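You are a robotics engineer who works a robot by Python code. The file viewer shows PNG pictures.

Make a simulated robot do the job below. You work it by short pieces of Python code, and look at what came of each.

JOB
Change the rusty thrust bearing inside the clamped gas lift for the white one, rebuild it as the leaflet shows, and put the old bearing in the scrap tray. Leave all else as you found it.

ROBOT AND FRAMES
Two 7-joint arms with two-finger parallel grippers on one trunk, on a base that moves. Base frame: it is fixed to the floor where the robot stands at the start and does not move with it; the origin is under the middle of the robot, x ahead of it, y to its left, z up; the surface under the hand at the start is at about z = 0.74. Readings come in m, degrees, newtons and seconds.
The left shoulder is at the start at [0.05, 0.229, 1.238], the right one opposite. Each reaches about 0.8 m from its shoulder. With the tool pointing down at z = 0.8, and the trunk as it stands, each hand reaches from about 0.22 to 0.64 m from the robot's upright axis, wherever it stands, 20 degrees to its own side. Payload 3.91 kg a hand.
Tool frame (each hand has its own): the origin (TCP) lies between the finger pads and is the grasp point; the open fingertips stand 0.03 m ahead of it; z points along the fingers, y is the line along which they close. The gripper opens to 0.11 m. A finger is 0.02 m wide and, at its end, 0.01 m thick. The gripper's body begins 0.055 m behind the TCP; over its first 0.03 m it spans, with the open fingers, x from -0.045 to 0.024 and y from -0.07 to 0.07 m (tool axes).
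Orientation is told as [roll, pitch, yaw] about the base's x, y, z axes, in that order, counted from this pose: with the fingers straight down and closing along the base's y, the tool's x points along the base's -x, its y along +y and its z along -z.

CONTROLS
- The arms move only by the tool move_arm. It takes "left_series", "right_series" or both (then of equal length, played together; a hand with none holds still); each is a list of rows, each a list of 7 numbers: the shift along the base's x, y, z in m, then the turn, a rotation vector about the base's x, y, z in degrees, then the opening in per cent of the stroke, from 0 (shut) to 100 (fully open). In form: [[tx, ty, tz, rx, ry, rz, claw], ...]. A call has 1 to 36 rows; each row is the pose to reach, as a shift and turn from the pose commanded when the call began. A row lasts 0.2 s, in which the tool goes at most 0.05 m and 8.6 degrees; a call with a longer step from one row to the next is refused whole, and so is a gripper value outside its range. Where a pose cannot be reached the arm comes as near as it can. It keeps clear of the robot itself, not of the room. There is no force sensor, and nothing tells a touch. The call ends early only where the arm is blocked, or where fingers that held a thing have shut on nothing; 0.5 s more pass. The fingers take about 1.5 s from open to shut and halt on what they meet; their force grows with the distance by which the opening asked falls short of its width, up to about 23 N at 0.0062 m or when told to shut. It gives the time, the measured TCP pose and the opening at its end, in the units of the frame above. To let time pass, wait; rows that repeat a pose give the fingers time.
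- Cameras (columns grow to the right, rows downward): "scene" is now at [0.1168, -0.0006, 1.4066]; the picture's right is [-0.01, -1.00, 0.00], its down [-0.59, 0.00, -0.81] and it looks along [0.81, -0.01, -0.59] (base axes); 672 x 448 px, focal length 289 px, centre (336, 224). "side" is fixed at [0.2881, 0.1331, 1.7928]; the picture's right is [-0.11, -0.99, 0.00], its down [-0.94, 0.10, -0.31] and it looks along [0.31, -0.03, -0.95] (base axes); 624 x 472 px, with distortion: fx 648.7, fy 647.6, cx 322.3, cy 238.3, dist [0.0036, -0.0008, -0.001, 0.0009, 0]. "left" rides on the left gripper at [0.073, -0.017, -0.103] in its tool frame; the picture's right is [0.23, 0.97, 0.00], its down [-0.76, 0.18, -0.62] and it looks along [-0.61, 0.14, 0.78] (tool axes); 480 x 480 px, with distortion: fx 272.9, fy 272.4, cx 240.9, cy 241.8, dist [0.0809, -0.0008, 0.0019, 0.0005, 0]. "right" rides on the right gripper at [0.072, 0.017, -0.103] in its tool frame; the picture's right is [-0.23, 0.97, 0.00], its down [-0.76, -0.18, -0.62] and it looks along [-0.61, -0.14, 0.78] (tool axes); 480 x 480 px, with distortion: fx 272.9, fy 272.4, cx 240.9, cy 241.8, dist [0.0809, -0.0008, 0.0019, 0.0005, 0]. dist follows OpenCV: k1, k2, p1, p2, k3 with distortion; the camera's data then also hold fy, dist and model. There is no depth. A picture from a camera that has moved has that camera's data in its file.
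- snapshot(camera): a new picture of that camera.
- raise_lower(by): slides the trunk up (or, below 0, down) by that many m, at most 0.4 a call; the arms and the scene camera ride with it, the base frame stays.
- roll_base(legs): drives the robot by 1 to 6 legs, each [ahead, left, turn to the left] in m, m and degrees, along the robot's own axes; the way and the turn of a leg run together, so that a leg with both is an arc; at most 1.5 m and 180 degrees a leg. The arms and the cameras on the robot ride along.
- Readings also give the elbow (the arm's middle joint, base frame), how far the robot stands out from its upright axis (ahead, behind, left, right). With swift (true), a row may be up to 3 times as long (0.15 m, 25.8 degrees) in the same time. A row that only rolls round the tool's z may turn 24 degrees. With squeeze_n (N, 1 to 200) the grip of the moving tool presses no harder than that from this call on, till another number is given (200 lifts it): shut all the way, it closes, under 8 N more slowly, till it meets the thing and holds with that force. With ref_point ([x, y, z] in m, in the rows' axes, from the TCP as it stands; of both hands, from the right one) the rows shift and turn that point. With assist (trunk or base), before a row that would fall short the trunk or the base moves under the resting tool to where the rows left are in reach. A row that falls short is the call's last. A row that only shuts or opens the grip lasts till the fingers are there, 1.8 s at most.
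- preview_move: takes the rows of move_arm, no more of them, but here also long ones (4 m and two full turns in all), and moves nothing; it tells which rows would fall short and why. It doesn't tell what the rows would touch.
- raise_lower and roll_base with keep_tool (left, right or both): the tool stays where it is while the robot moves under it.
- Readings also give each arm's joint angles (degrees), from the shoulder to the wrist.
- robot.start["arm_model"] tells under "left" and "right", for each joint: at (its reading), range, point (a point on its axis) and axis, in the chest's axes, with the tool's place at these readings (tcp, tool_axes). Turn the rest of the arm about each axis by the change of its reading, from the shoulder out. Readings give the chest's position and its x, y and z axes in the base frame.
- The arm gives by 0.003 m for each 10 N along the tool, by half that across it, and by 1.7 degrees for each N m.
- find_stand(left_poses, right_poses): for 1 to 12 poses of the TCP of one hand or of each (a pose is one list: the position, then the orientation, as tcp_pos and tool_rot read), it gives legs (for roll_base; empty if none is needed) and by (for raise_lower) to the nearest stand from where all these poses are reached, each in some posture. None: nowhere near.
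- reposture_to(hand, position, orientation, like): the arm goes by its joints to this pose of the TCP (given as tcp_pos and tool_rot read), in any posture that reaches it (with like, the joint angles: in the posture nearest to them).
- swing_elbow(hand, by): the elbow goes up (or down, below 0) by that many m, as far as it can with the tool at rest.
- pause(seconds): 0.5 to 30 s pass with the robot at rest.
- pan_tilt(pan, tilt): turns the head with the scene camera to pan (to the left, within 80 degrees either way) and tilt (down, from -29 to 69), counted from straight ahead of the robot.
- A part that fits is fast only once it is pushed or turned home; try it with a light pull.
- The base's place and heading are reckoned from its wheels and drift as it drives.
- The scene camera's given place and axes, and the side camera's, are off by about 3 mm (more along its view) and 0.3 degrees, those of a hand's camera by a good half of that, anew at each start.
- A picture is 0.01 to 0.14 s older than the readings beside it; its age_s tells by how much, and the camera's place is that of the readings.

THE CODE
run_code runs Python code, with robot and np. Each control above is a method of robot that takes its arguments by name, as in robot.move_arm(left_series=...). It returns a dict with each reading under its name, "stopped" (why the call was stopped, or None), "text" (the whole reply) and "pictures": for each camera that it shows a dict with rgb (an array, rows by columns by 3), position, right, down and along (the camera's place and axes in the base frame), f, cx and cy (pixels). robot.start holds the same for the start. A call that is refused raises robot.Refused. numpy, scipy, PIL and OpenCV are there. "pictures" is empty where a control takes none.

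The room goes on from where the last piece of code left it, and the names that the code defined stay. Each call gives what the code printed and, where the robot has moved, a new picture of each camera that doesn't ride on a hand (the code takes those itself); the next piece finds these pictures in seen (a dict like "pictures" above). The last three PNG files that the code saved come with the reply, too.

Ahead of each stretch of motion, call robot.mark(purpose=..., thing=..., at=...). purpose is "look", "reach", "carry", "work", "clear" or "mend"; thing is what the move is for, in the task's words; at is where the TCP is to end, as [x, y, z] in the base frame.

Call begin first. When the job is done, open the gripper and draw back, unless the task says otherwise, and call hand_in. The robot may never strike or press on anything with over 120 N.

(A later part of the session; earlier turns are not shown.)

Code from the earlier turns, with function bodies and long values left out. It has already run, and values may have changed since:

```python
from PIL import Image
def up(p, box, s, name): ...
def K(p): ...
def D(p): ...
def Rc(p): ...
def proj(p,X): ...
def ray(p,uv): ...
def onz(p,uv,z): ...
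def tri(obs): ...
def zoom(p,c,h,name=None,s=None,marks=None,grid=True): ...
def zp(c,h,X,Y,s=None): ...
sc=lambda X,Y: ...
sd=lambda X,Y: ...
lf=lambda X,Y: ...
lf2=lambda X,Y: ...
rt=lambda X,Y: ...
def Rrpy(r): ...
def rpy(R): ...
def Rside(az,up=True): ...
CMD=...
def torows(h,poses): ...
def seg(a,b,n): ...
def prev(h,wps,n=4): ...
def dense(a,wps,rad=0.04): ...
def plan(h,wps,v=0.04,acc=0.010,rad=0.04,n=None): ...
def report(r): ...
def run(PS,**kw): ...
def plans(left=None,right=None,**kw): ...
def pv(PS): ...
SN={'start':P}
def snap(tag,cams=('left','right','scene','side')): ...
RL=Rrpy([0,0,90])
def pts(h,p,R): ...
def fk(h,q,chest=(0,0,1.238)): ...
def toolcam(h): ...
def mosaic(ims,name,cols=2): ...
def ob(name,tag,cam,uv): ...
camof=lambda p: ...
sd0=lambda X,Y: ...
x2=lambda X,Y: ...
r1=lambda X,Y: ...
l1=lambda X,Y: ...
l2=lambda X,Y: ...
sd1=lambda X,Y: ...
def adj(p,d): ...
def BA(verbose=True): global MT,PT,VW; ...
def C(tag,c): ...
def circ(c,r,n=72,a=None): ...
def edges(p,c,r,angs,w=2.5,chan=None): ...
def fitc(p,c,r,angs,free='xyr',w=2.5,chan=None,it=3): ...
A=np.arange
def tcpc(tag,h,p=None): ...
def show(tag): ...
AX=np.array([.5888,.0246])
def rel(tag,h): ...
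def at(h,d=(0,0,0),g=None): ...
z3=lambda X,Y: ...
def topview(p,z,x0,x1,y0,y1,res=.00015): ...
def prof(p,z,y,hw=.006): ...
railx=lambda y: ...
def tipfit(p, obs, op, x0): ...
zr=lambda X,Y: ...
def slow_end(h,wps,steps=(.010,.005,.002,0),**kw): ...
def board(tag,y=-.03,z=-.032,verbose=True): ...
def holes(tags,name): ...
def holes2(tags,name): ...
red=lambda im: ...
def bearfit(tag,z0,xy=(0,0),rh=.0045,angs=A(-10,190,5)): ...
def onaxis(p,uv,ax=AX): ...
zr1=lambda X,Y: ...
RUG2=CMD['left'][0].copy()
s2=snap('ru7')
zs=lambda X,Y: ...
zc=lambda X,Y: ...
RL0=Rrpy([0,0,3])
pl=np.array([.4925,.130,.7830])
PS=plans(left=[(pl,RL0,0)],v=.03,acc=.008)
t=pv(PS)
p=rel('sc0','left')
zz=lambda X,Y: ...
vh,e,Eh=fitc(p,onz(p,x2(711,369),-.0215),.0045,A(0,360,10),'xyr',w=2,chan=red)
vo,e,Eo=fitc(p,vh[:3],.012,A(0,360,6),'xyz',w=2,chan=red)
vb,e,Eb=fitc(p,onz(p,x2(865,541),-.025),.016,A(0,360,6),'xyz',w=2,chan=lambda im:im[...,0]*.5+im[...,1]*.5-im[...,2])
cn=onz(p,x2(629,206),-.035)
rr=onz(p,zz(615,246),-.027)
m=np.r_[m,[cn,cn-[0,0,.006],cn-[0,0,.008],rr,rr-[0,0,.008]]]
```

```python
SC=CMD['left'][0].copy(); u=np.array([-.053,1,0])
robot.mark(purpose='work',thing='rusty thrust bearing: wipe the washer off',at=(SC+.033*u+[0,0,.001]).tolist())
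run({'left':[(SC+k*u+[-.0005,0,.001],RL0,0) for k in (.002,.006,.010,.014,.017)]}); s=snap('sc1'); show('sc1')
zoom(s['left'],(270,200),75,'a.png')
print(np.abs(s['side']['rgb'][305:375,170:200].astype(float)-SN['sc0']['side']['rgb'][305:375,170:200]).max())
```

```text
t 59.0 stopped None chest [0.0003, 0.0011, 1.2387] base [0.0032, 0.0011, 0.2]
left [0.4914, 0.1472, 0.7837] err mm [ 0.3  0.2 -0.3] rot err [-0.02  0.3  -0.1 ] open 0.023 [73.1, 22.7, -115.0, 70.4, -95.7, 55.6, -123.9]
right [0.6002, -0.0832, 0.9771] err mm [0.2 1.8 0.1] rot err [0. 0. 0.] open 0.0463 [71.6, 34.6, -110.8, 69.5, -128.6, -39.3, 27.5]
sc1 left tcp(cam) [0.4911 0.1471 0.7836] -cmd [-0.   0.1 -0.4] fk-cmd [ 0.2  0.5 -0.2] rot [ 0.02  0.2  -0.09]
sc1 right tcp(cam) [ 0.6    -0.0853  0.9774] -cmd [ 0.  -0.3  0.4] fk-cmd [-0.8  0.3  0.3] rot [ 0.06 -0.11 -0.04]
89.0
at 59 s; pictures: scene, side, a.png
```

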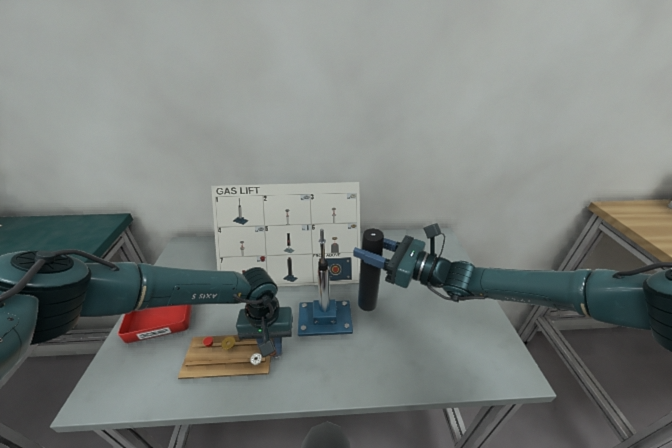

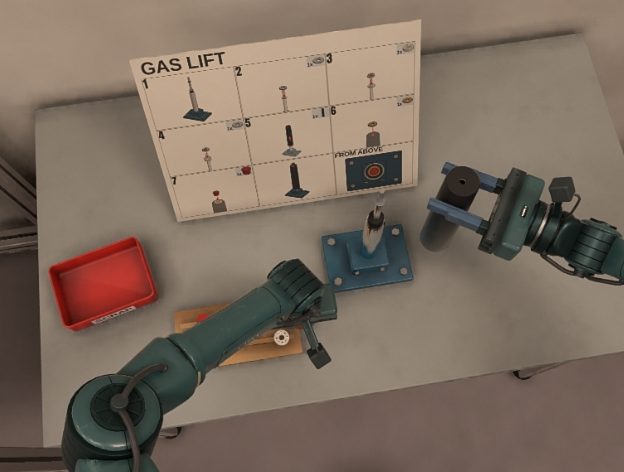

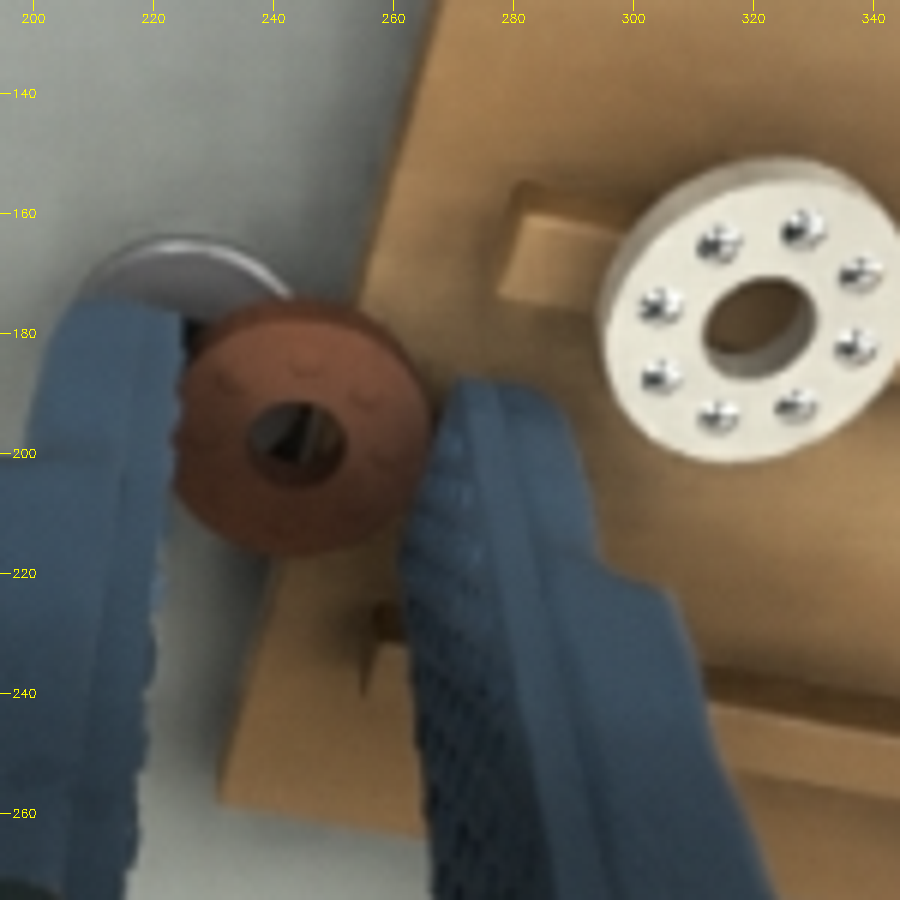

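```python
RT=Rrpy([0,-20,16]); TR=np.array([.571,.445,.7828])
c0=CMD['left'][0]
PS=plans(left=[(c0+[0,.012,.002],RL0,0),(c0+[.005,.06,.065],Rrpy([0,-3,5]),0),((TR[0]-.008,TR[1]-.005,.862),RT,0),(TR,RT,0)],rad=[.006,.04,.035],acc=.008)
t=pv(PS);print(t,len(PS['left'])); print(np.array([p[0] for p in PS['left']]))
if t=='every row is in reach':
    robot.mark(purpose='carry',thing='rusty thrust bearing to the scrap tray',at=TR.tolist())
    run(PS); s=snap('tr0')
    up(s['left'],(0,0,480,480),2,'a.png'); zoom(s['side'],(300,320),30,'b.png')
```

```text
every row is in reach 15
[[0.4911 0.1511 0.7847]
 [0.4914 0.1617 0.7896]
 [0.4926 0.1736 0.8052]
 [0.4946 0.1907 0.8265]
 [0.5002 0.2193 0.8457]
 [0.5104 0.2567 0.8518]
 [0.5212 0.2945 0.8539]
 [0.5321 0.3323 0.856 ]
 [0.5429 0.37   0.8581]
 [0.5538 0.4078 0.8602]
 [0.5635 0.4372 0.8465]
 [0.5673 0.4427 0.8197]
 [0.5693 0.4439 0.7997]
 [0.5705 0.4447 0.7874]
 [0.571  0.445  0.7828]]
t 62.3 stopped None chest [0.0004, 0.0011, 1.2384] base [0.0032, 0.0011, 0.2]
left [0.5725, 0.4447, 0.7833] err mm [ 1.5 -0.3  0.5] rot err [ 0.18  0.05 -0.03] open 0.023 [67.7, 43.3, -110.3, 49.1, -90.9, 34.4, -149.9]
right [0.6002, -0.0833, 0.977] err mm [0.2 1.7 0. ] rot err [-0.   0.  -0.1] open 0.0463 [71.7, 34.6, -110.8, 69.6, -128.6, -39.3, 27.5]
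at 62 s; pictures: scene, side, a.png, b.png
```

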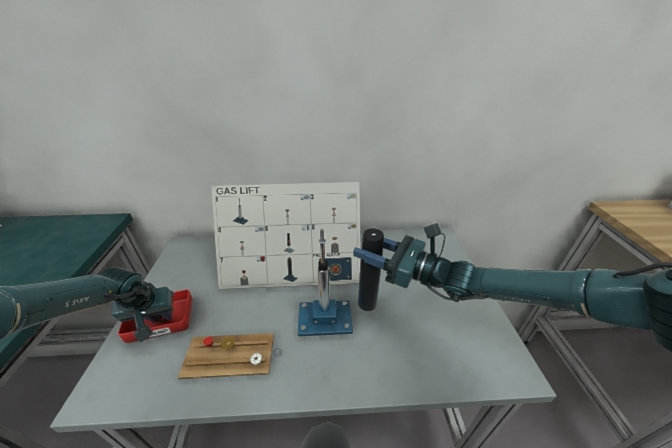

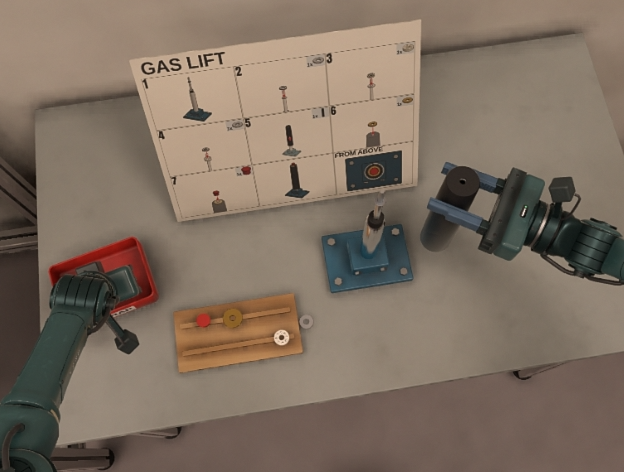

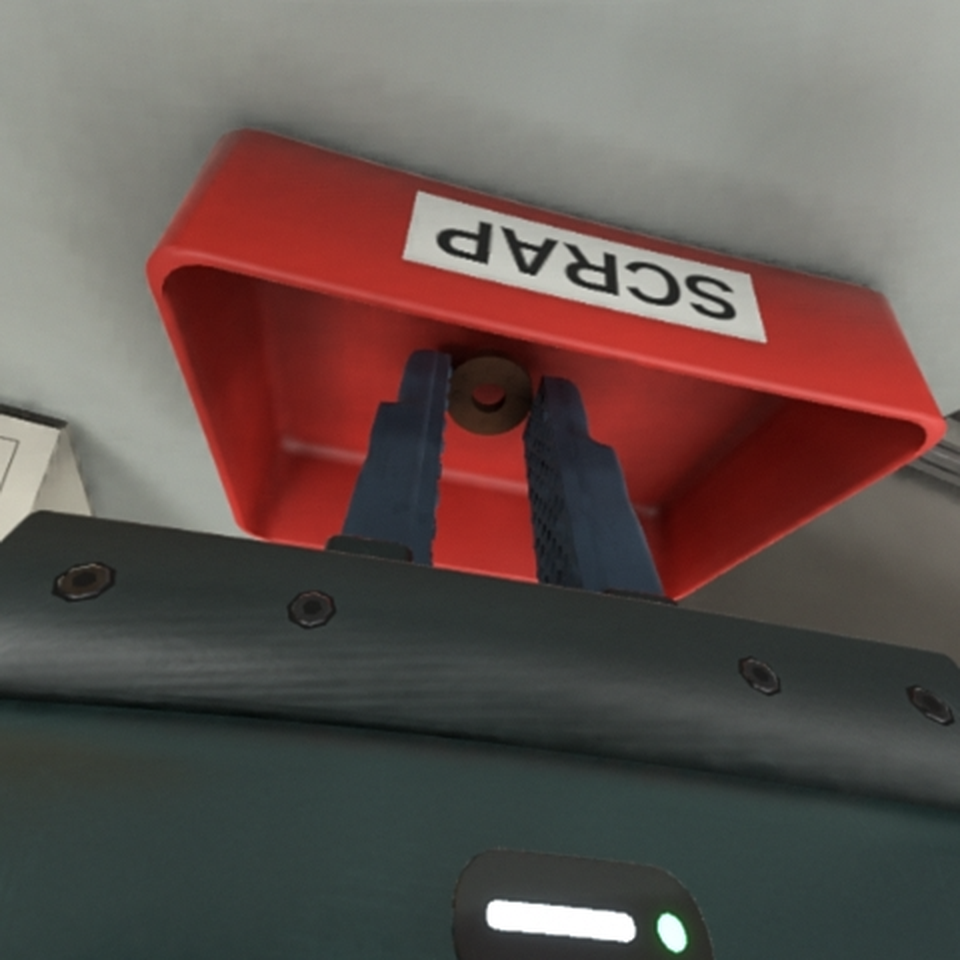

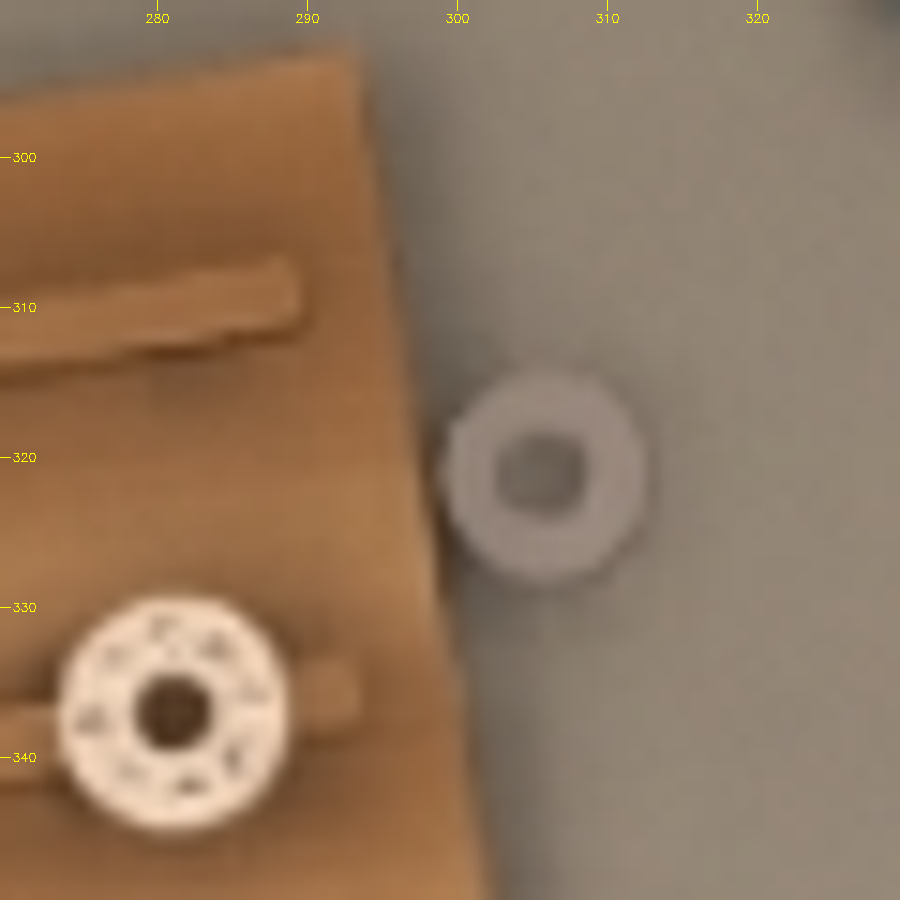

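```python
WA=onz(C('tr0','side'),zp((300,320),30,543,474),.7435); print(WA)
robot.mark(purpose='clear',thing='rusty thrust bearing',at=TR.tolist())
run({'left':[at('left',g=31)]}); s0=snap('tr1',('left',))
RL3=Rrpy([0,0,93]); pl=np.array([WA[0],WA[1]-.0005,.784])
PS=plans(left=[((TR[0]-.008,TR[1]-.005,.86),Rrpy([0,-17,25]),31),((pl[0],pl[1],.85),Rrpy([0,0,88]),31),(pl,RL3,31)],rad=[.035,.04],acc=.008)
t=pv(PS);print(t,len(PS['left']))
if t=='every row is in reach':
    robot.mark(purpose='reach',thing='lower steel washer',at=[pl[0],pl[1],.7712])
    run(PS); s=snap('wa0'); show('wa0')
    zoom(s['left'],(260,205),64,'a.png'); zoom(s['side'],(105,283),64,'b.png',s=4)
```

```text
[0.4919 0.1373 0.7435]
t 62.9 stopped None chest [0.0003, 0.001, 1.2384] base [0.0032, 0.0011, 0.2]
left [0.5728, 0.4442, 0.7833] err mm [ 1.8 -0.8  0.5] rot err [ 0.18  0.05 -0.13] open 0.0339 [67.6, 43.2, -110.3, 49.0, -90.9, 34.4, -149.9]
right [0.6002, -0.0832, 0.9771] err mm [0.2 1.8 0.1] rot err [ 0.   0.  -0.1] open 0.0463 [71.7, 34.6, -110.8, 69.6, -128.6, -39.3, 27.5]
every row is in reach 18
t 66.9 stopped None chest [-0.0, -0.0004, 1.2367] base [0.0032, 0.0011, 0.2]
left [0.4899, 0.1374, 0.7829] err mm [-2.   0.6 -1.1] rot err [0.2  0.01 0.1 ] open 0.0339 [71.1, 22.1, -111.2, 70.0, -98.7, 58.0, -33.1]
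right [0.6002, -0.0833, 0.9771] err mm [0.2 1.7 0.1] rot err [-0.   0.  -0.1] open 0.0463 [71.8, 34.7, -110.7, 69.8, -128.6, -39.2, 27.5]
wa0 left tcp(cam) [0.4926 0.137  0.7833] -cmd [ 0.7  0.2 -0.7] fk-cmd [-0.2  0.  -1.3] rot [ 0.   -0.03  0.03]
wa0 right tcp(cam) [ 0.6002 -0.0854  0.9775] -cmd [ 0.2 -0.4  0.5] fk-cmd [-0.8  1.   0.9] rot [ 0.06 -0.12 -0.05]
at 67 s; pictures: scene, side, a.png, b.png
```

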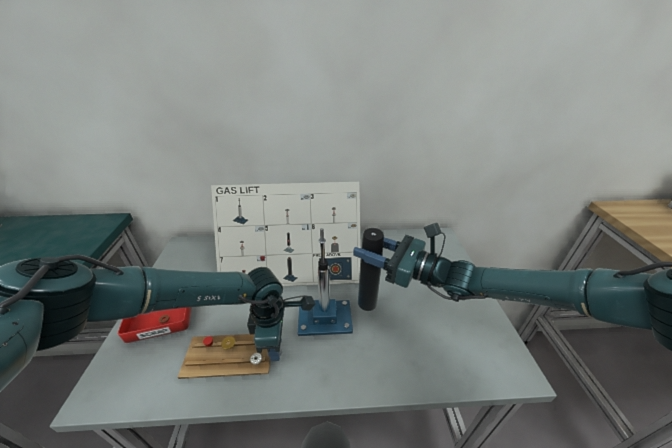

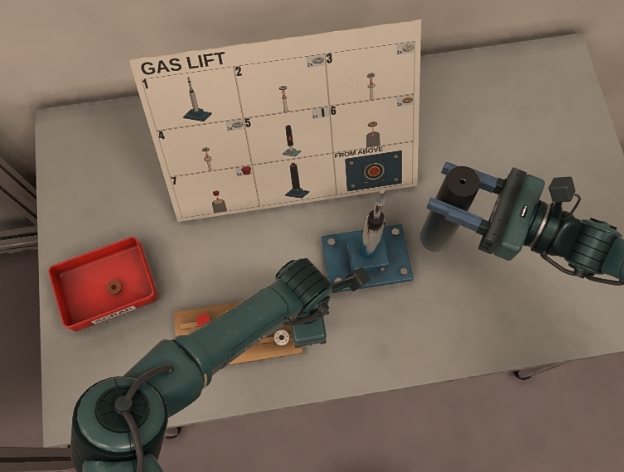

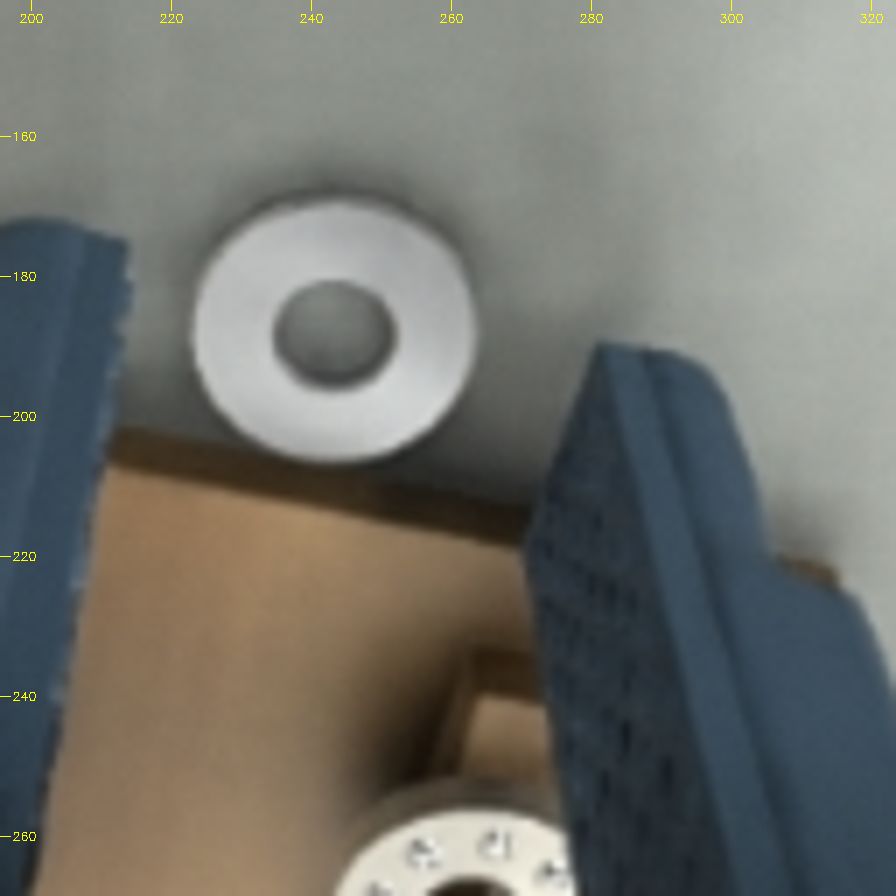

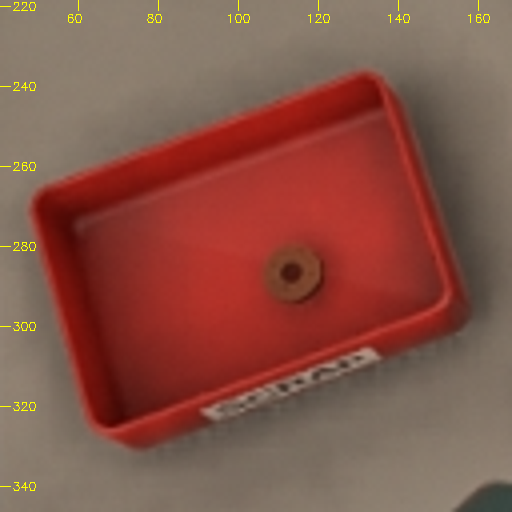

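```python
def ringfit(tag,c0,rh,ro,rsum,angs=A(0,360,6),cen=(245,197),w=2.5):
    p=rel(tag,'left'); o=p['position']
    vh,e,Eh=fitc(p,c0,rh,A(0,360,10),'xyr',w=w,chan=red)
    vo,e2,Eo=fitc(p,vh[:3],ro,angs,'r',w=1.5,chan=red)
    c=o+(vh[:3]-o)*rsum/(vo[3]+vh[3])
    print(tag,'hole',(vh*1e3).round(2),e,'R',round(vo[3]*1e3,3),e2,'=> top centre',(c*1e3).round(2))
    return c,zoom(p,cen,40,s=7,marks=np.r_[Eh,Eo])
p=rel('wa0','left'); zw=lambda X,Y:zp((260,205),64,X,Y)
c,im=ringfit('wa0',onz(p,zw(335,334),-.040),.005,.0115,.0165); Image.fromarray(im).save('a.png')
print('board edge top',onz(p,zw(110,464),-.035),onz(p,zw(520,547),-.035),'foot',onz(p,zw(120,426),-.043),onz(p,zw(525,511),-.043))
```

```text
wa0 hole [  0.33  -0.44 -40.     5.01] 0.052 R 11.557 0.114 => top centre [  0.43  -0.74 -39.4 ]
board edge top [ 0.0155  0.0133 -0.035 ] [-0.0197  0.0116 -0.035 ] foot [ 0.0151  0.0143 -0.043 ] [-0.0212  0.0127 -0.043 ]
at 67 s; pictures: a.png
```

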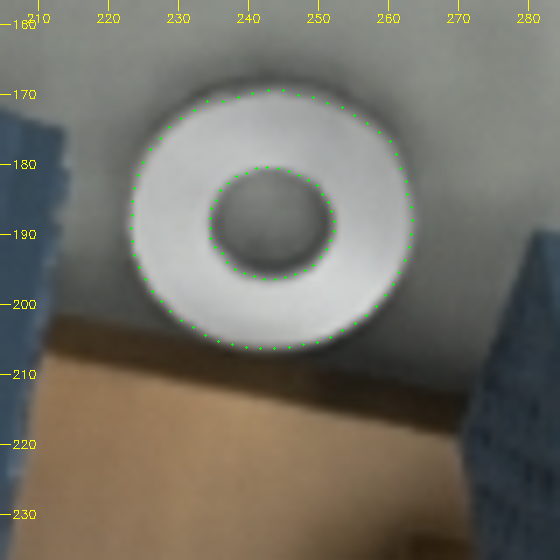

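```python
d=np.array([.0004,-.0006,-.0118])
robot.mark(purpose='reach',thing='lower steel washer',at=(CMD['left'][0]+d).tolist())
r=run({'left':[at('left',d*k) for k in (.3,.7,.93,1)]+[at('left',d,0)]},squeeze_n=12); s=snap('wa1',('left',))
c,im=ringfit('wa1',[0,0,-.0277],.005,.0115,.0165,angs=np.r_[A(30,150,6),A(210,330,6)]); ims=[im]
if .021<r['left_opening']<.026:
    robot.mark(purpose='carry',thing='lower steel washer',at=(CMD['left'][0]+[0,0,.02]).tolist())
    run({'left':[at('left',(0,-.001*min(z/.006,1),z)) for z in (.002,.008,.016,.022)]}); snap('wa2')
    c,im=ringfit('wa2',c,.005,.0115,.0165,angs=np.r_[A(30,150,6),A(210,330,6)]); ims.append(im)
mosaic(ims,'a.png')
```

```text
t 68.7 stopped None chest [0.0004, -0.0003, 1.237] base [0.0032, 0.0011, 0.2]
left [0.4923, 0.136, 0.7712] err mm [ 0.  -0.2 -1. ] rot err [0.19 0.11 0.1 ] open 0.0227 [70.3, 20.6, -112.7, 67.2, -97.5, 56.3, -34.2]
right [0.6001, -0.0832, 0.977] err mm [0.1 1.8 0. ] rot err [ 0.01  0.1  -0.2 ] open 0.0463 [71.7, 34.6, -110.7, 69.6, -128.6, -39.3, 27.5]
wa1 hole [  0.09  -0.25 -27.7    5.01] 0.051 R 11.485 0.096 => top centre [  0.09  -0.22 -27.75]
t 69.9 stopped None chest [0.0004, -0.0003, 1.2369] base [0.0032, 0.0011, 0.2]
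left [0.4923, 0.1353, 0.7927] err mm [ 0.   0.1 -1.5] rot err [0.19 0.11 0.1 ] open 0.0228 [72.8, 22.2, -112.3, 71.2, -97.4, 58.3, -32.5]
right [0.6002, -0.0832, 0.9771] err mm [0.2 1.8 0.1] rot err [ 0.02  0.1  -0.1 ] open 0.0463 [71.7, 34.6, -110.7, 69.6, -128.6, -39.3, 27.5]
wa2 hole [  0.09  -0.19 -27.75   4.96] 0.049 R 11.357 0.061 => top centre [ -0.16   0.59 -29.18]
at 70 s; pictures: scene, side, a.png
```

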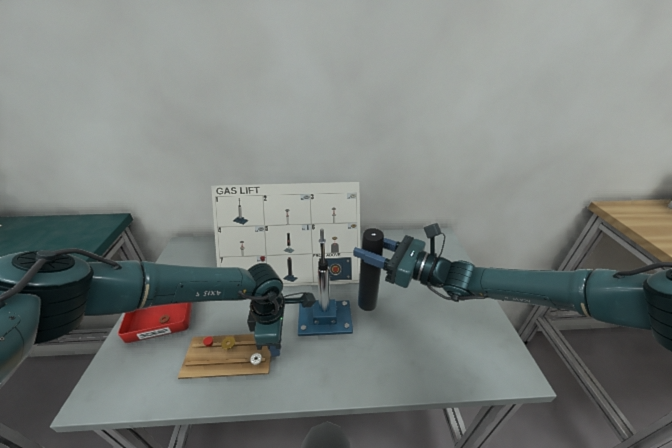

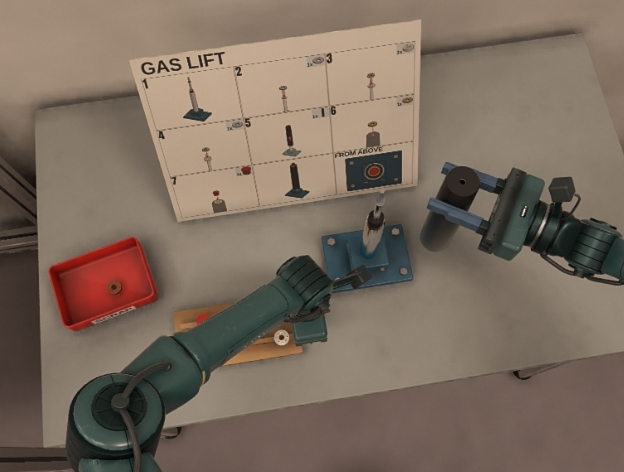

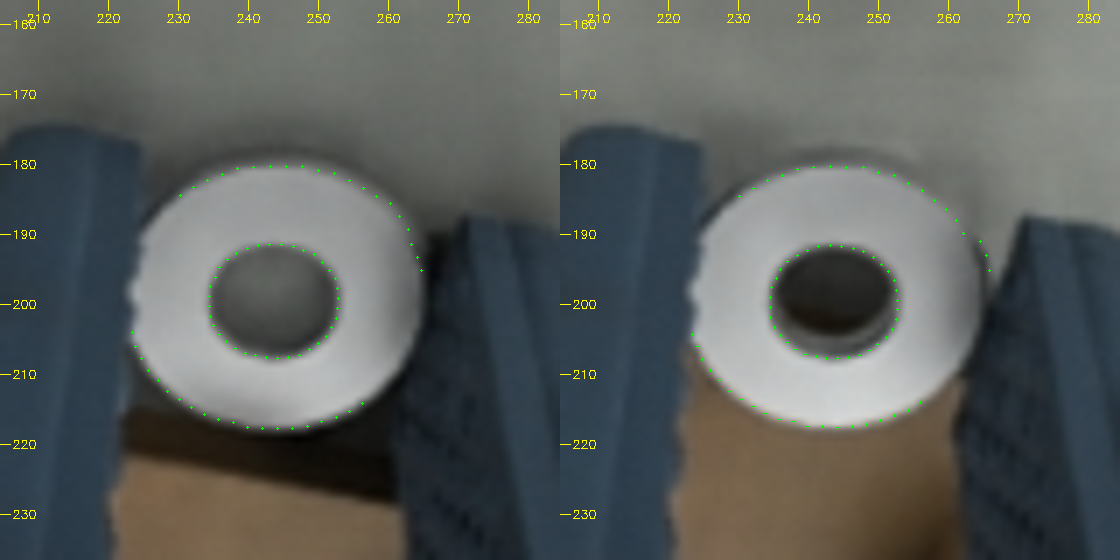

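```python
HOV=np.array([.5881,.0255,1.0735])
PS={'left':slow_end('left',[((.51,.125,1.105),RL,0),((HOV[0],HOV[1],1.105),RL,0),(HOV,RL,0)],steps=(.003,.001,0),rad=[.07,.02],acc=.008)}
t=pv(PS);print(t,len(PS['left'])); print(np.array([p[0] for p in PS['left']][-10:]))
def spig(tag,ring_top,zt=None):
    p=rel(tag,'left'); zt=zt if zt is not None else 1.0393-SN[tag]['cmd']['left'][0][2]
    m=np.r_[circ([ring_top[0],ring_top[1],zt],.0028,18),circ([ring_top[0],ring_top[1],zt-.0296],.0075,36)]
    return zoom(p,(245,185),40,s=8,marks=proj(p,m))
if t=='every row is in reach':
    robot.mark(purpose='carry',thing='lower steel washer',at=[HOV[0],HOV[1],1.041])
    run(PS); s=snap('wa3'); show('wa3')
    mosaic([spig('wa3',[.0001,-.0002]),zoom(s['right'],(120,95),64,s=5)],'a.png')
```

```text
every row is in reach 18
[[0.5079 0.1257 1.0537]
 [0.5192 0.1126 1.0883]
 [0.5412 0.0853 1.1042]
 [0.5628 0.0578 1.105 ]
 [0.5796 0.0363 1.1046]
 [0.588  0.0256 1.0928]
 [0.5881 0.0255 1.0808]
 [0.5881 0.0255 1.0765]
 [0.5881 0.0255 1.0745]
 [0.5881 0.0255 1.0735]]
t 73.8 stopped None chest [0.0005, -0.0003, 1.2369] base [0.0032, 0.0011, 0.2]
left [0.5881, 0.0252, 1.0714] err mm [ 0.  -0.3 -2.1] rot err [-0.   0.1  0.1] open 0.0228 [96.2, 1.8, -98.8, 46.3, -79.4, 88.2, -46.0]
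right [0.6002, -0.0832, 0.9771] err mm [0.2 1.8 0.1] rot err [-0.02 -0.1   0.1 ] open 0.0463 [71.7, 34.6, -110.7, 69.6, -128.6, -39.3, 27.5]
wa3 left tcp(cam) [0.5889 0.0251 1.0724] -cmd [ 0.8 -0.4 -1.1] fk-cmd [ 0.2 -0.3 -2.4] rot [-0.06  0.17  0.05]
wa3 right tcp(cam) [ 0.6002 -0.0853  0.9774] -cmd [ 0.2 -0.3  0.4] fk-cmd [-0.5  1.   0.3] rot [ 0.06 -0.11 -0.05]
at 74 s; pictures: scene, side, a.png
```

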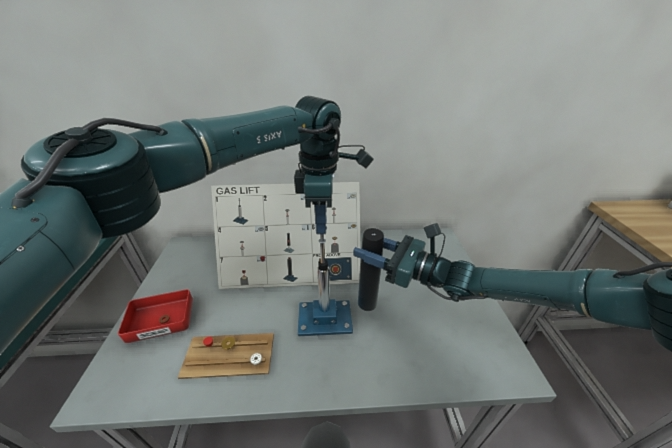

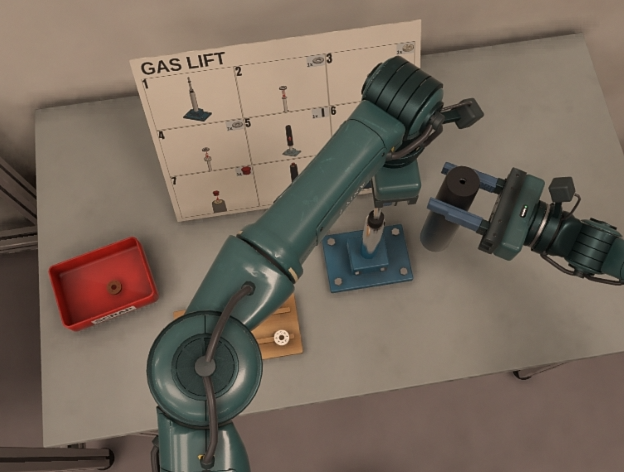

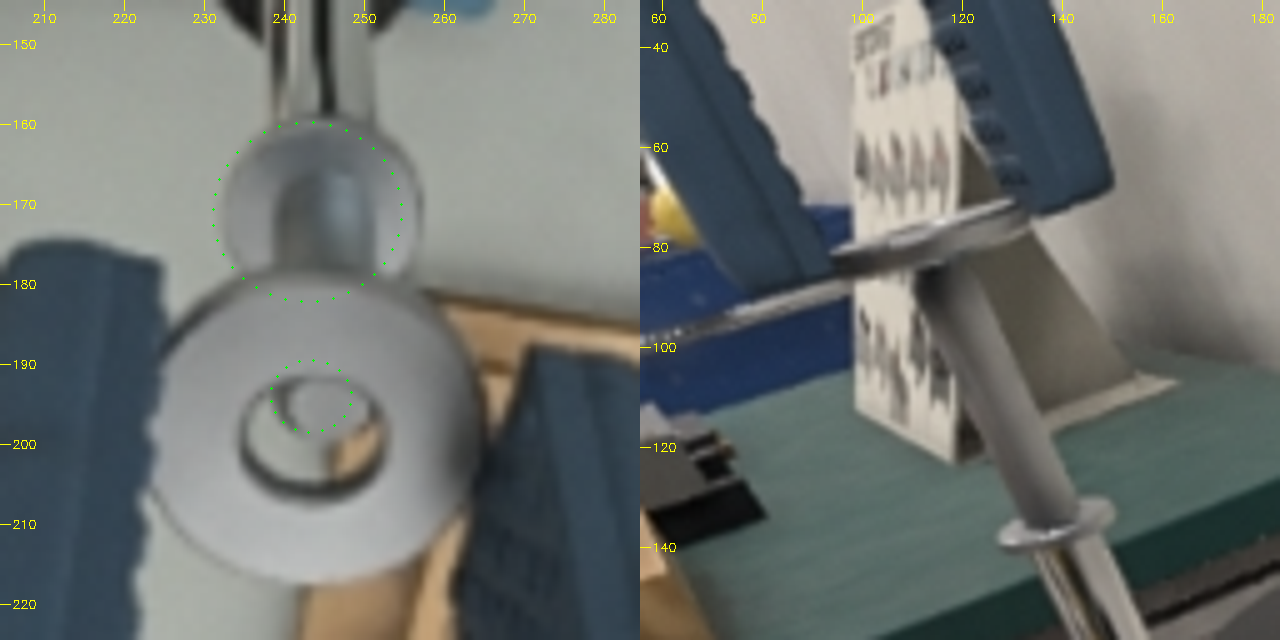

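```python
pR=C('wa3','right'); p=rel('wa3','left')
zq=lambda X,Y:zp((120,95),64,X-640,Y,5)
TIPUV=zp((125,112),45,358,165)
tip=onaxis(pR,TIPUV); col=onaxis(pR,zp((125,112),45,590,672)); print('tip',tip,'collar',col)
def ony(p,uv,y): o,d=ray(p,uv); return o+d*(y-o[1])/d[1]
a=ony(pR,zq(832,264),AX[1]+.001);b=ony(pR,zq(1027,211),AX[1]-.002); print(a,b,(a+b)/2)
zt=-.0292+(tip[2]-(a[2]+b[2])/2); print('tip rel z',zt)
vt,e,E1=fitc(p,[-.001,-.001,zt],.0028,A(0,180,10),'xy',w=1.5,chan=red);print('tip',vt*1e3,e)
vc,e,E2=fitc(p,[-.001,-.001,zt-(tip[2]-col[2])-.0008],.008,A(170,370,6),'xyr',w=1.5);print('collar',vc*1e3,e)
w=(a+b)/2; w[1]=AX[1]+.001
m=np.r_[circ(w+[0,0,.0015],.012,40),circ(w-[0,0,.0015],.012,40),circ(tip,.0028,12),circ(col,.008,24)]
mosaic([zoom(p,(245,185),40,s=8,marks=np.r_[E1,E2]),zoom(pR,(120,105),40,s=8,marks=proj(pR,m))],'a.png')
```

```text
tip [0.5892 0.0246 1.04  ] collar [0.5888 0.0246 1.0101]
[0.5779 0.0256 1.0426] [0.6012 0.0226 1.0424] [0.5895 0.0241 1.0425]
tip rel z -0.03170885694581893
tip [ -2.0483   0.7327 -31.7089   2.8   ] 0.303
collar [ -0.9466  -1.2985 -62.3697   8.0274] 0.07
at 74 s; pictures: a.png
```

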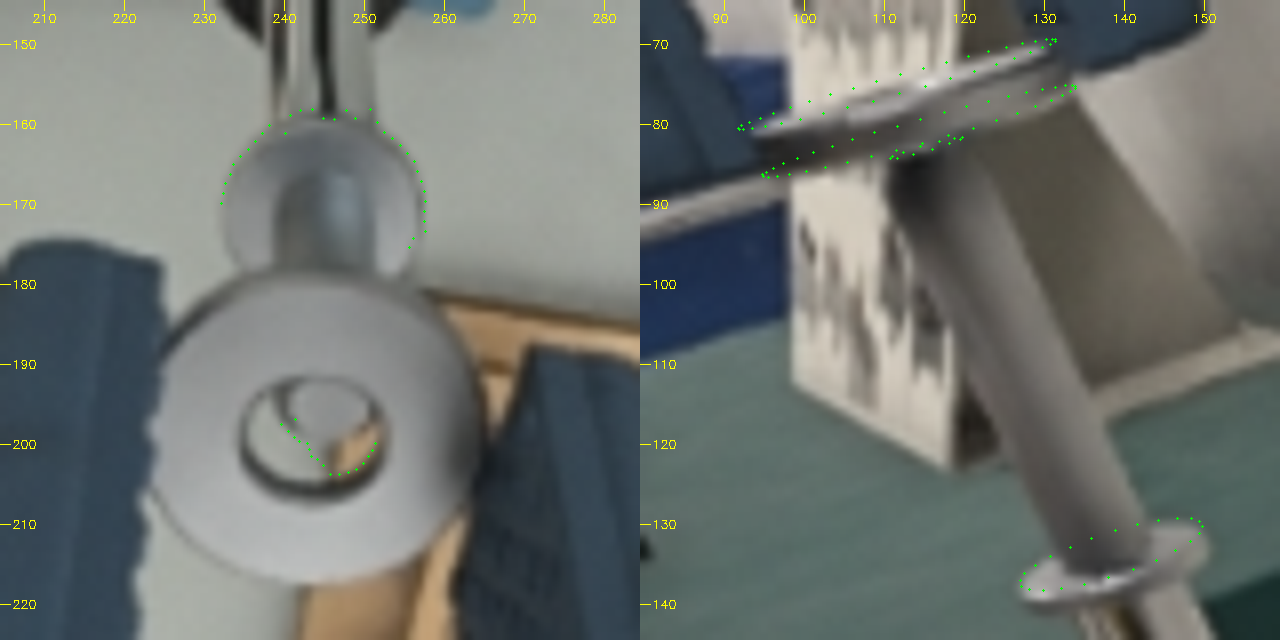

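```python
H0=CMD['left'][0]+[-.0009,-.0008,0]
robot.mark(purpose='carry',thing='lower steel washer',at=(H0-[0,0,.0308]).tolist())
run({'left':[(H0-[0,0,z],RL,0) for z in (0,.002,.005,.009)]}); s=snap('wa4')
mosaic([zoom(s['left'],(245,195),40,s=8),zoom(s['right'],(125,105),40,s=8)],'a.png')
```

```text
t 75.1 stopped None chest [0.0005, -0.0003, 1.2369] base [0.0032, 0.0011, 0.2]
left [0.5886, 0.0251, 1.0646] err mm [1.4 0.4 0.1] rot err [0.  0.  0.1] open 0.0228 [95.6, 2.1, -99.1, 47.2, -79.8, 87.4, -45.5]
right [0.6002, -0.0833, 0.9771] err mm [0.2 1.7 0.1] rot err [ 0.02  0.1  -0.1 ] open 0.0463 [71.7, 34.6, -110.7, 69.6, -128.6, -39.3, 27.5]
at 75 s; pictures: scene, side, a.png
```

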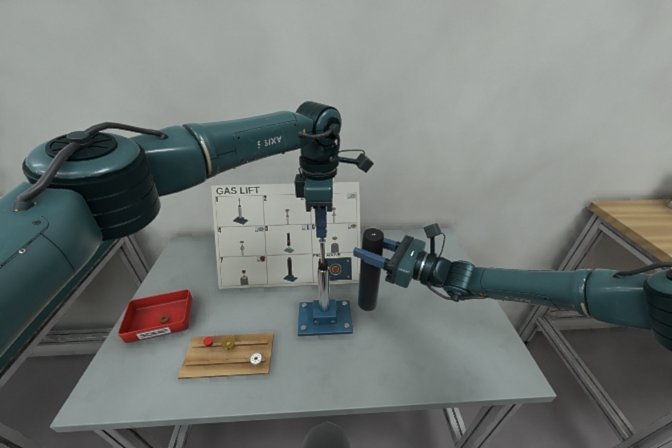

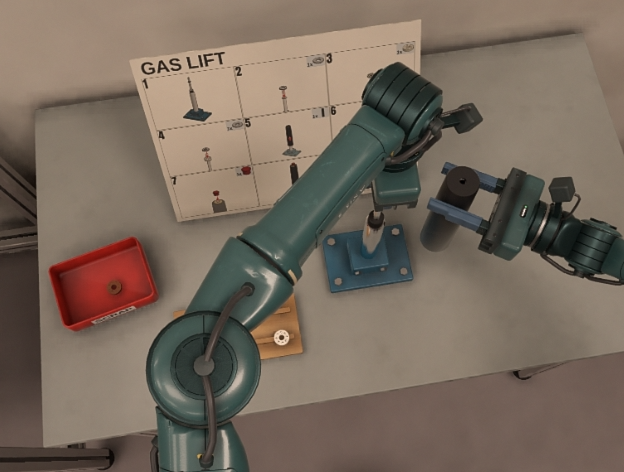

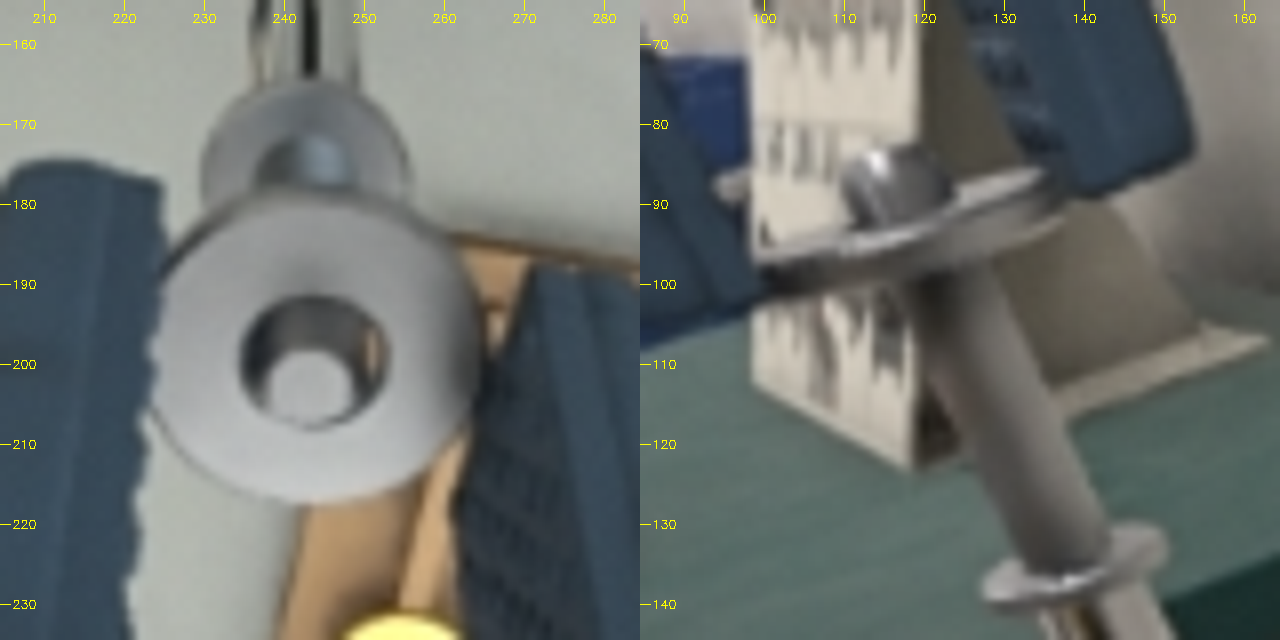

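```python
H1=H0+[.0002,0,0]
run({'left':[(H1-[0,0,z],RL,0) for z in (.013,.019,.025,.029,.0306)]+[(H1-[0,0,.0306],RL,32)]}); s=snap('wa5')
ims=[zoom(s['left'],(245,200),40,s=7),zoom(s['right'],(130,115),40,s=7)]
pl=np.array([.4667,.1783,.798])
PS=plans(left=[((H1[0],H1[1],1.095),RL,32),((.50,.15,1.085),RL,32),((pl[0],pl[1],.90),RL,32),(pl,RL,32)],rad=[.02,.06,.05],acc=.008)
t=pv(PS);print(t,len(PS['left'])); print(np.array([p[0] for p in PS['left']][:10]))
if t=='every row is in reach':
    robot.mark(purpose='reach',thing='white thrust bearing',at=[pl[0],pl[1],.7875])
    run(PS); s=snap('wh0'); show('wh0')
    c,im=ringfit('wh0',[0,0,-.0365],.0045,.012,.0165,cen=(245,190)); ims+=[im,zoom(s['right'],(130,115),40,s=7)]
mosaic(ims,'a.png')
```

```text
t 76.6 stopped None chest [0.0004, -0.0002, 1.2369] base [0.0032, 0.0011, 0.2]
left [0.587, 0.0255, 1.042] err mm [-0.4  0.8 -0.9] rot err [-0.   0.2  0.2] open 0.0347 [93.5, 1.9, -99.9, 47.1, -80.7, 85.4, -45.4]
right [0.6001, -0.0832, 0.9771] err mm [0.1 1.8 0.1] rot err [-0.   0.   0.1] open 0.0463 [71.7, 34.6, -110.8, 69.6, -128.6, -39.3, 27.5]
every row is in reach 17
[[0.5874 0.0247 1.0474]
 [0.5874 0.0247 1.0595]
 [0.5873 0.0249 1.0792]
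 [0.5761 0.0409 1.0937]
 [0.556  0.0697 1.0914]
 [0.5337 0.1017 1.0888]
 [0.5119 0.1321 1.0783]
 [0.4955 0.1528 1.0502]
 [0.487  0.161  1.013 ]
 [0.4802 0.1668 0.9749]]
t 80.5 stopped None chest [0.0004, -0.0003, 1.2375] base [0.0032, 0.0011, 0.2]
left [0.467, 0.178, 0.7963] err mm [ 0.3 -0.3 -1.7] rot err [-0.1  0.1  0.1] open 0.0347 [73.1, 31.4, -112.4, 81.0, -101.2, 57.7, -34.1]
right [0.6001, -0.0832, 0.9771] err mm [0.1 1.8 0.1] rot err [0. 0. 0.] open 0.0463 [71.6, 34.6, -110.8, 69.5, -128.6, -39.4, 27.5]
wh0 left tcp(cam) [0.4669 0.178  0.797 ] -cmd [ 0.2 -0.3 -1. ] fk-cmd [-0.1  0.1 -2. ] rot [-0.01  0.31  0.07]
wh0 right tcp(cam) [ 0.6001 -0.0853  0.9775] -cmd [ 0.1 -0.3  0.5] fk-cmd [-0.9  0.4 -0.6] rot [ 0.06 -0.11 -0.05]
wh0 hole [ -0.07   0.82 -36.5    4.43] 0.049 R 12.112 0.06 => top centre [ -0.02   0.63 -36.15]
at 80 s; pictures: scene, side, a.png
```

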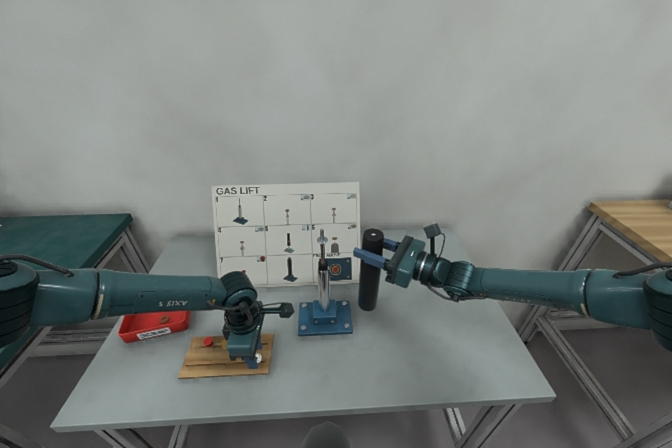

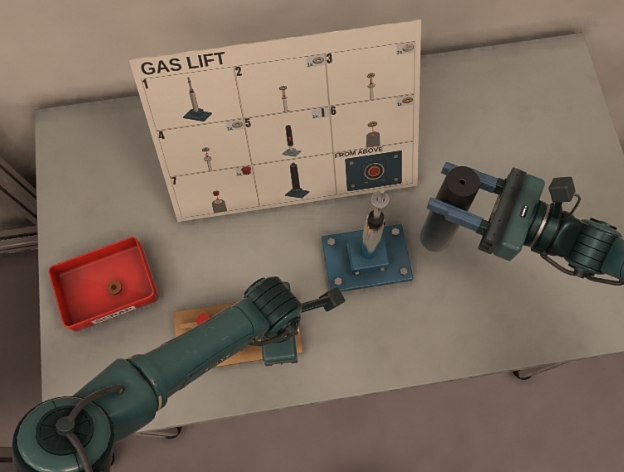

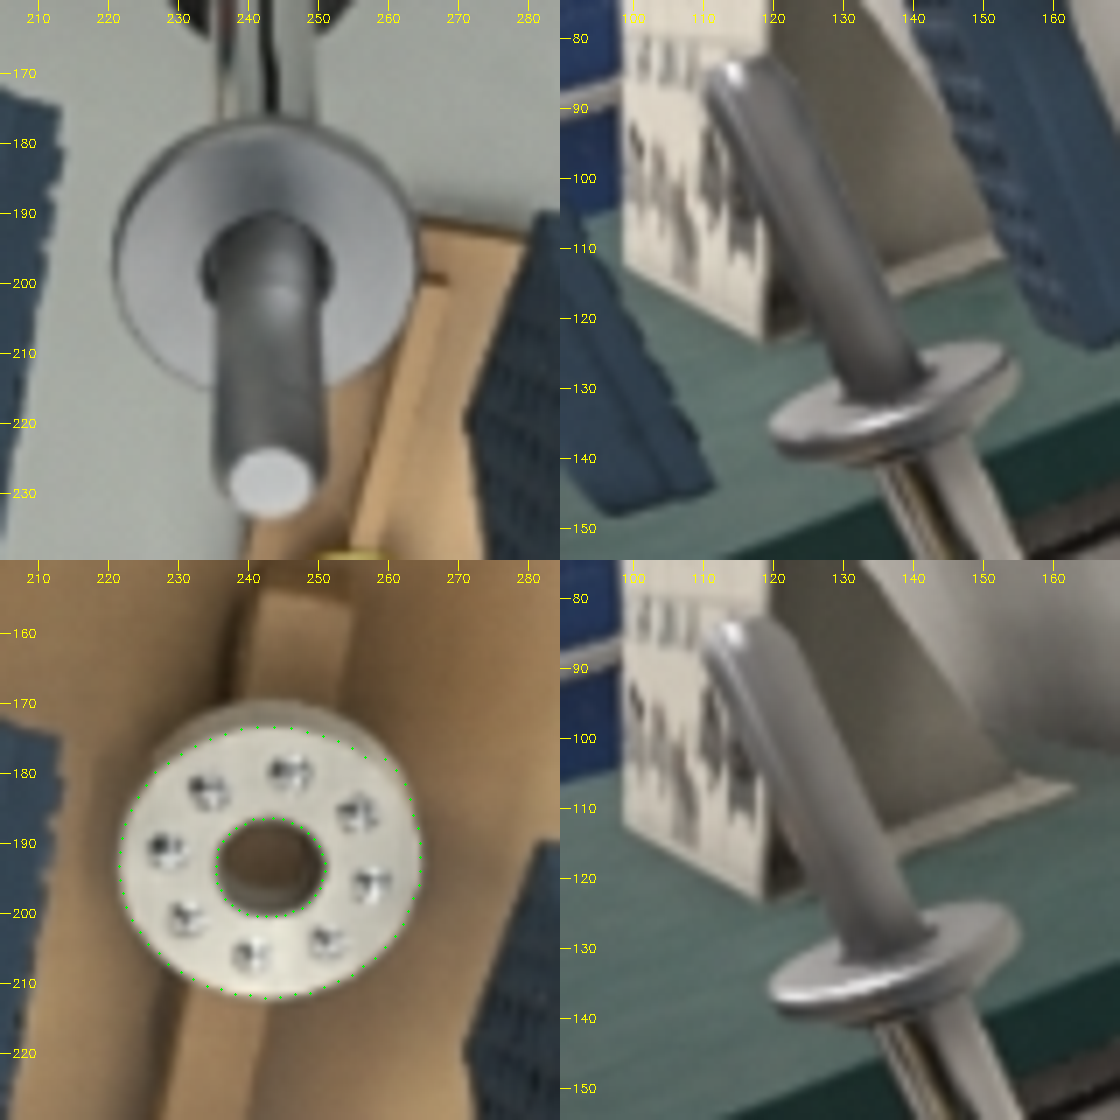

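```python
d=np.array([0,.0006,-.0104])
r=run({'left':[at('left',d*k) for k in (.35,.8,1)]+[at('left',d,0)]},squeeze_n=12); s=snap('wh1',('left',))
SIDES=np.r_[A(30,150,6),A(210,330,6)]
cw,im=ringfit('wh1',[0,0,-.0258],.0045,.012,.0165,angs=SIDES,cen=(245,200)); ims=[im]
HOV=np.array([.5876,.0247,1.0755])
PS={'left':slow_end('left',[(CMD['left'][0]+[0,0,.08],RL,0),((.51,.13,1.105),RL,0),((HOV[0],HOV[1],1.105),RL,0),(HOV,RL,0)],steps=(.002,0),rad=[.04,.07,.02],acc=.008)}
t=pv(PS);print(t,len(PS['left']))
if .021<r['left_opening']<.026 and t=='every row is in reach':
    robot.mark(purpose='carry',thing='white thrust bearing',at=[HOV[0],HOV[1],1.046])
    run(PS); s=snap('wh2'); show('wh2')
    cw2,im=ringfit('wh2',cw,.0045,.012,.0165,angs=SIDES,cen=(245,190)); ims+=[im,zoom(s['right'],(120,100),40,s=7),zoom(s['left'],(245,198),20,s=14)]
mosaic(ims,'a.png')
```

```text
t 82.2 stopped None chest [0.0004, -0.0003, 1.2375] base [0.0032, 0.0011, 0.2]
left [0.4669, 0.1789, 0.7866] err mm [ 0.2  0.  -1. ] rot err [ 0.1 -0.1  0.1] open 0.0235 [72.0, 30.8, -112.6, 79.5, -101.8, 56.6, -34.3]
right [0.6001, -0.0832, 0.9772] err mm [0.1 1.8 0.2] rot err [-0.   0.   0.1] open 0.0463 [71.6, 34.6, -110.8, 69.5, -128.6, -39.4, 27.5]
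wh1 hole [  0.08  -0.58 -25.8    4.46] 0.046 R 12.052 0.065 => top centre [  0.09  -0.62 -25.72]
every row is in reach 18
t 86.1 stopped None chest [0.0005, -0.0002, 1.2372] base [0.0032, 0.0011, 0.2]
left [0.587, 0.0259, 1.0751] err mm [-0.6  1.2 -0.4] rot err [ 0.1 -0.2  0.2] open 0.0235 [96.7, 2.2, -99.0, 47.3, -79.2, 88.1, -45.4]
right [0.6003, -0.0836, 0.977] err mm [0.3 1.4 0. ] rot err [-0.  0.  0.] open 0.0463 [72.2, 34.5, -111.8, 69.5, -127.6, -39.8, 27.1]
wh2 left tcp(cam) [0.5877 0.0252 1.0764] -cmd [0.1 0.5 0.9] fk-cmd [-0.5  0.6 -1. ] rot [ 0.03 -0.09  0.05]
wh2 right tcp(cam) [ 0.6002 -0.0857  0.9774] -cmd [ 0.2 -0.7  0.4] fk-cmd [-0.5 -0.3 -0.4] rot [ 0.05 -0.11 -0.05]
wh2 hole [  0.07  -0.65 -25.72   4.5 ] 0.052 R 12.046 0.108 => top centre [  0.13  -0.86 -25.35]
at 86 s; pictures: scene, side, a.png
```

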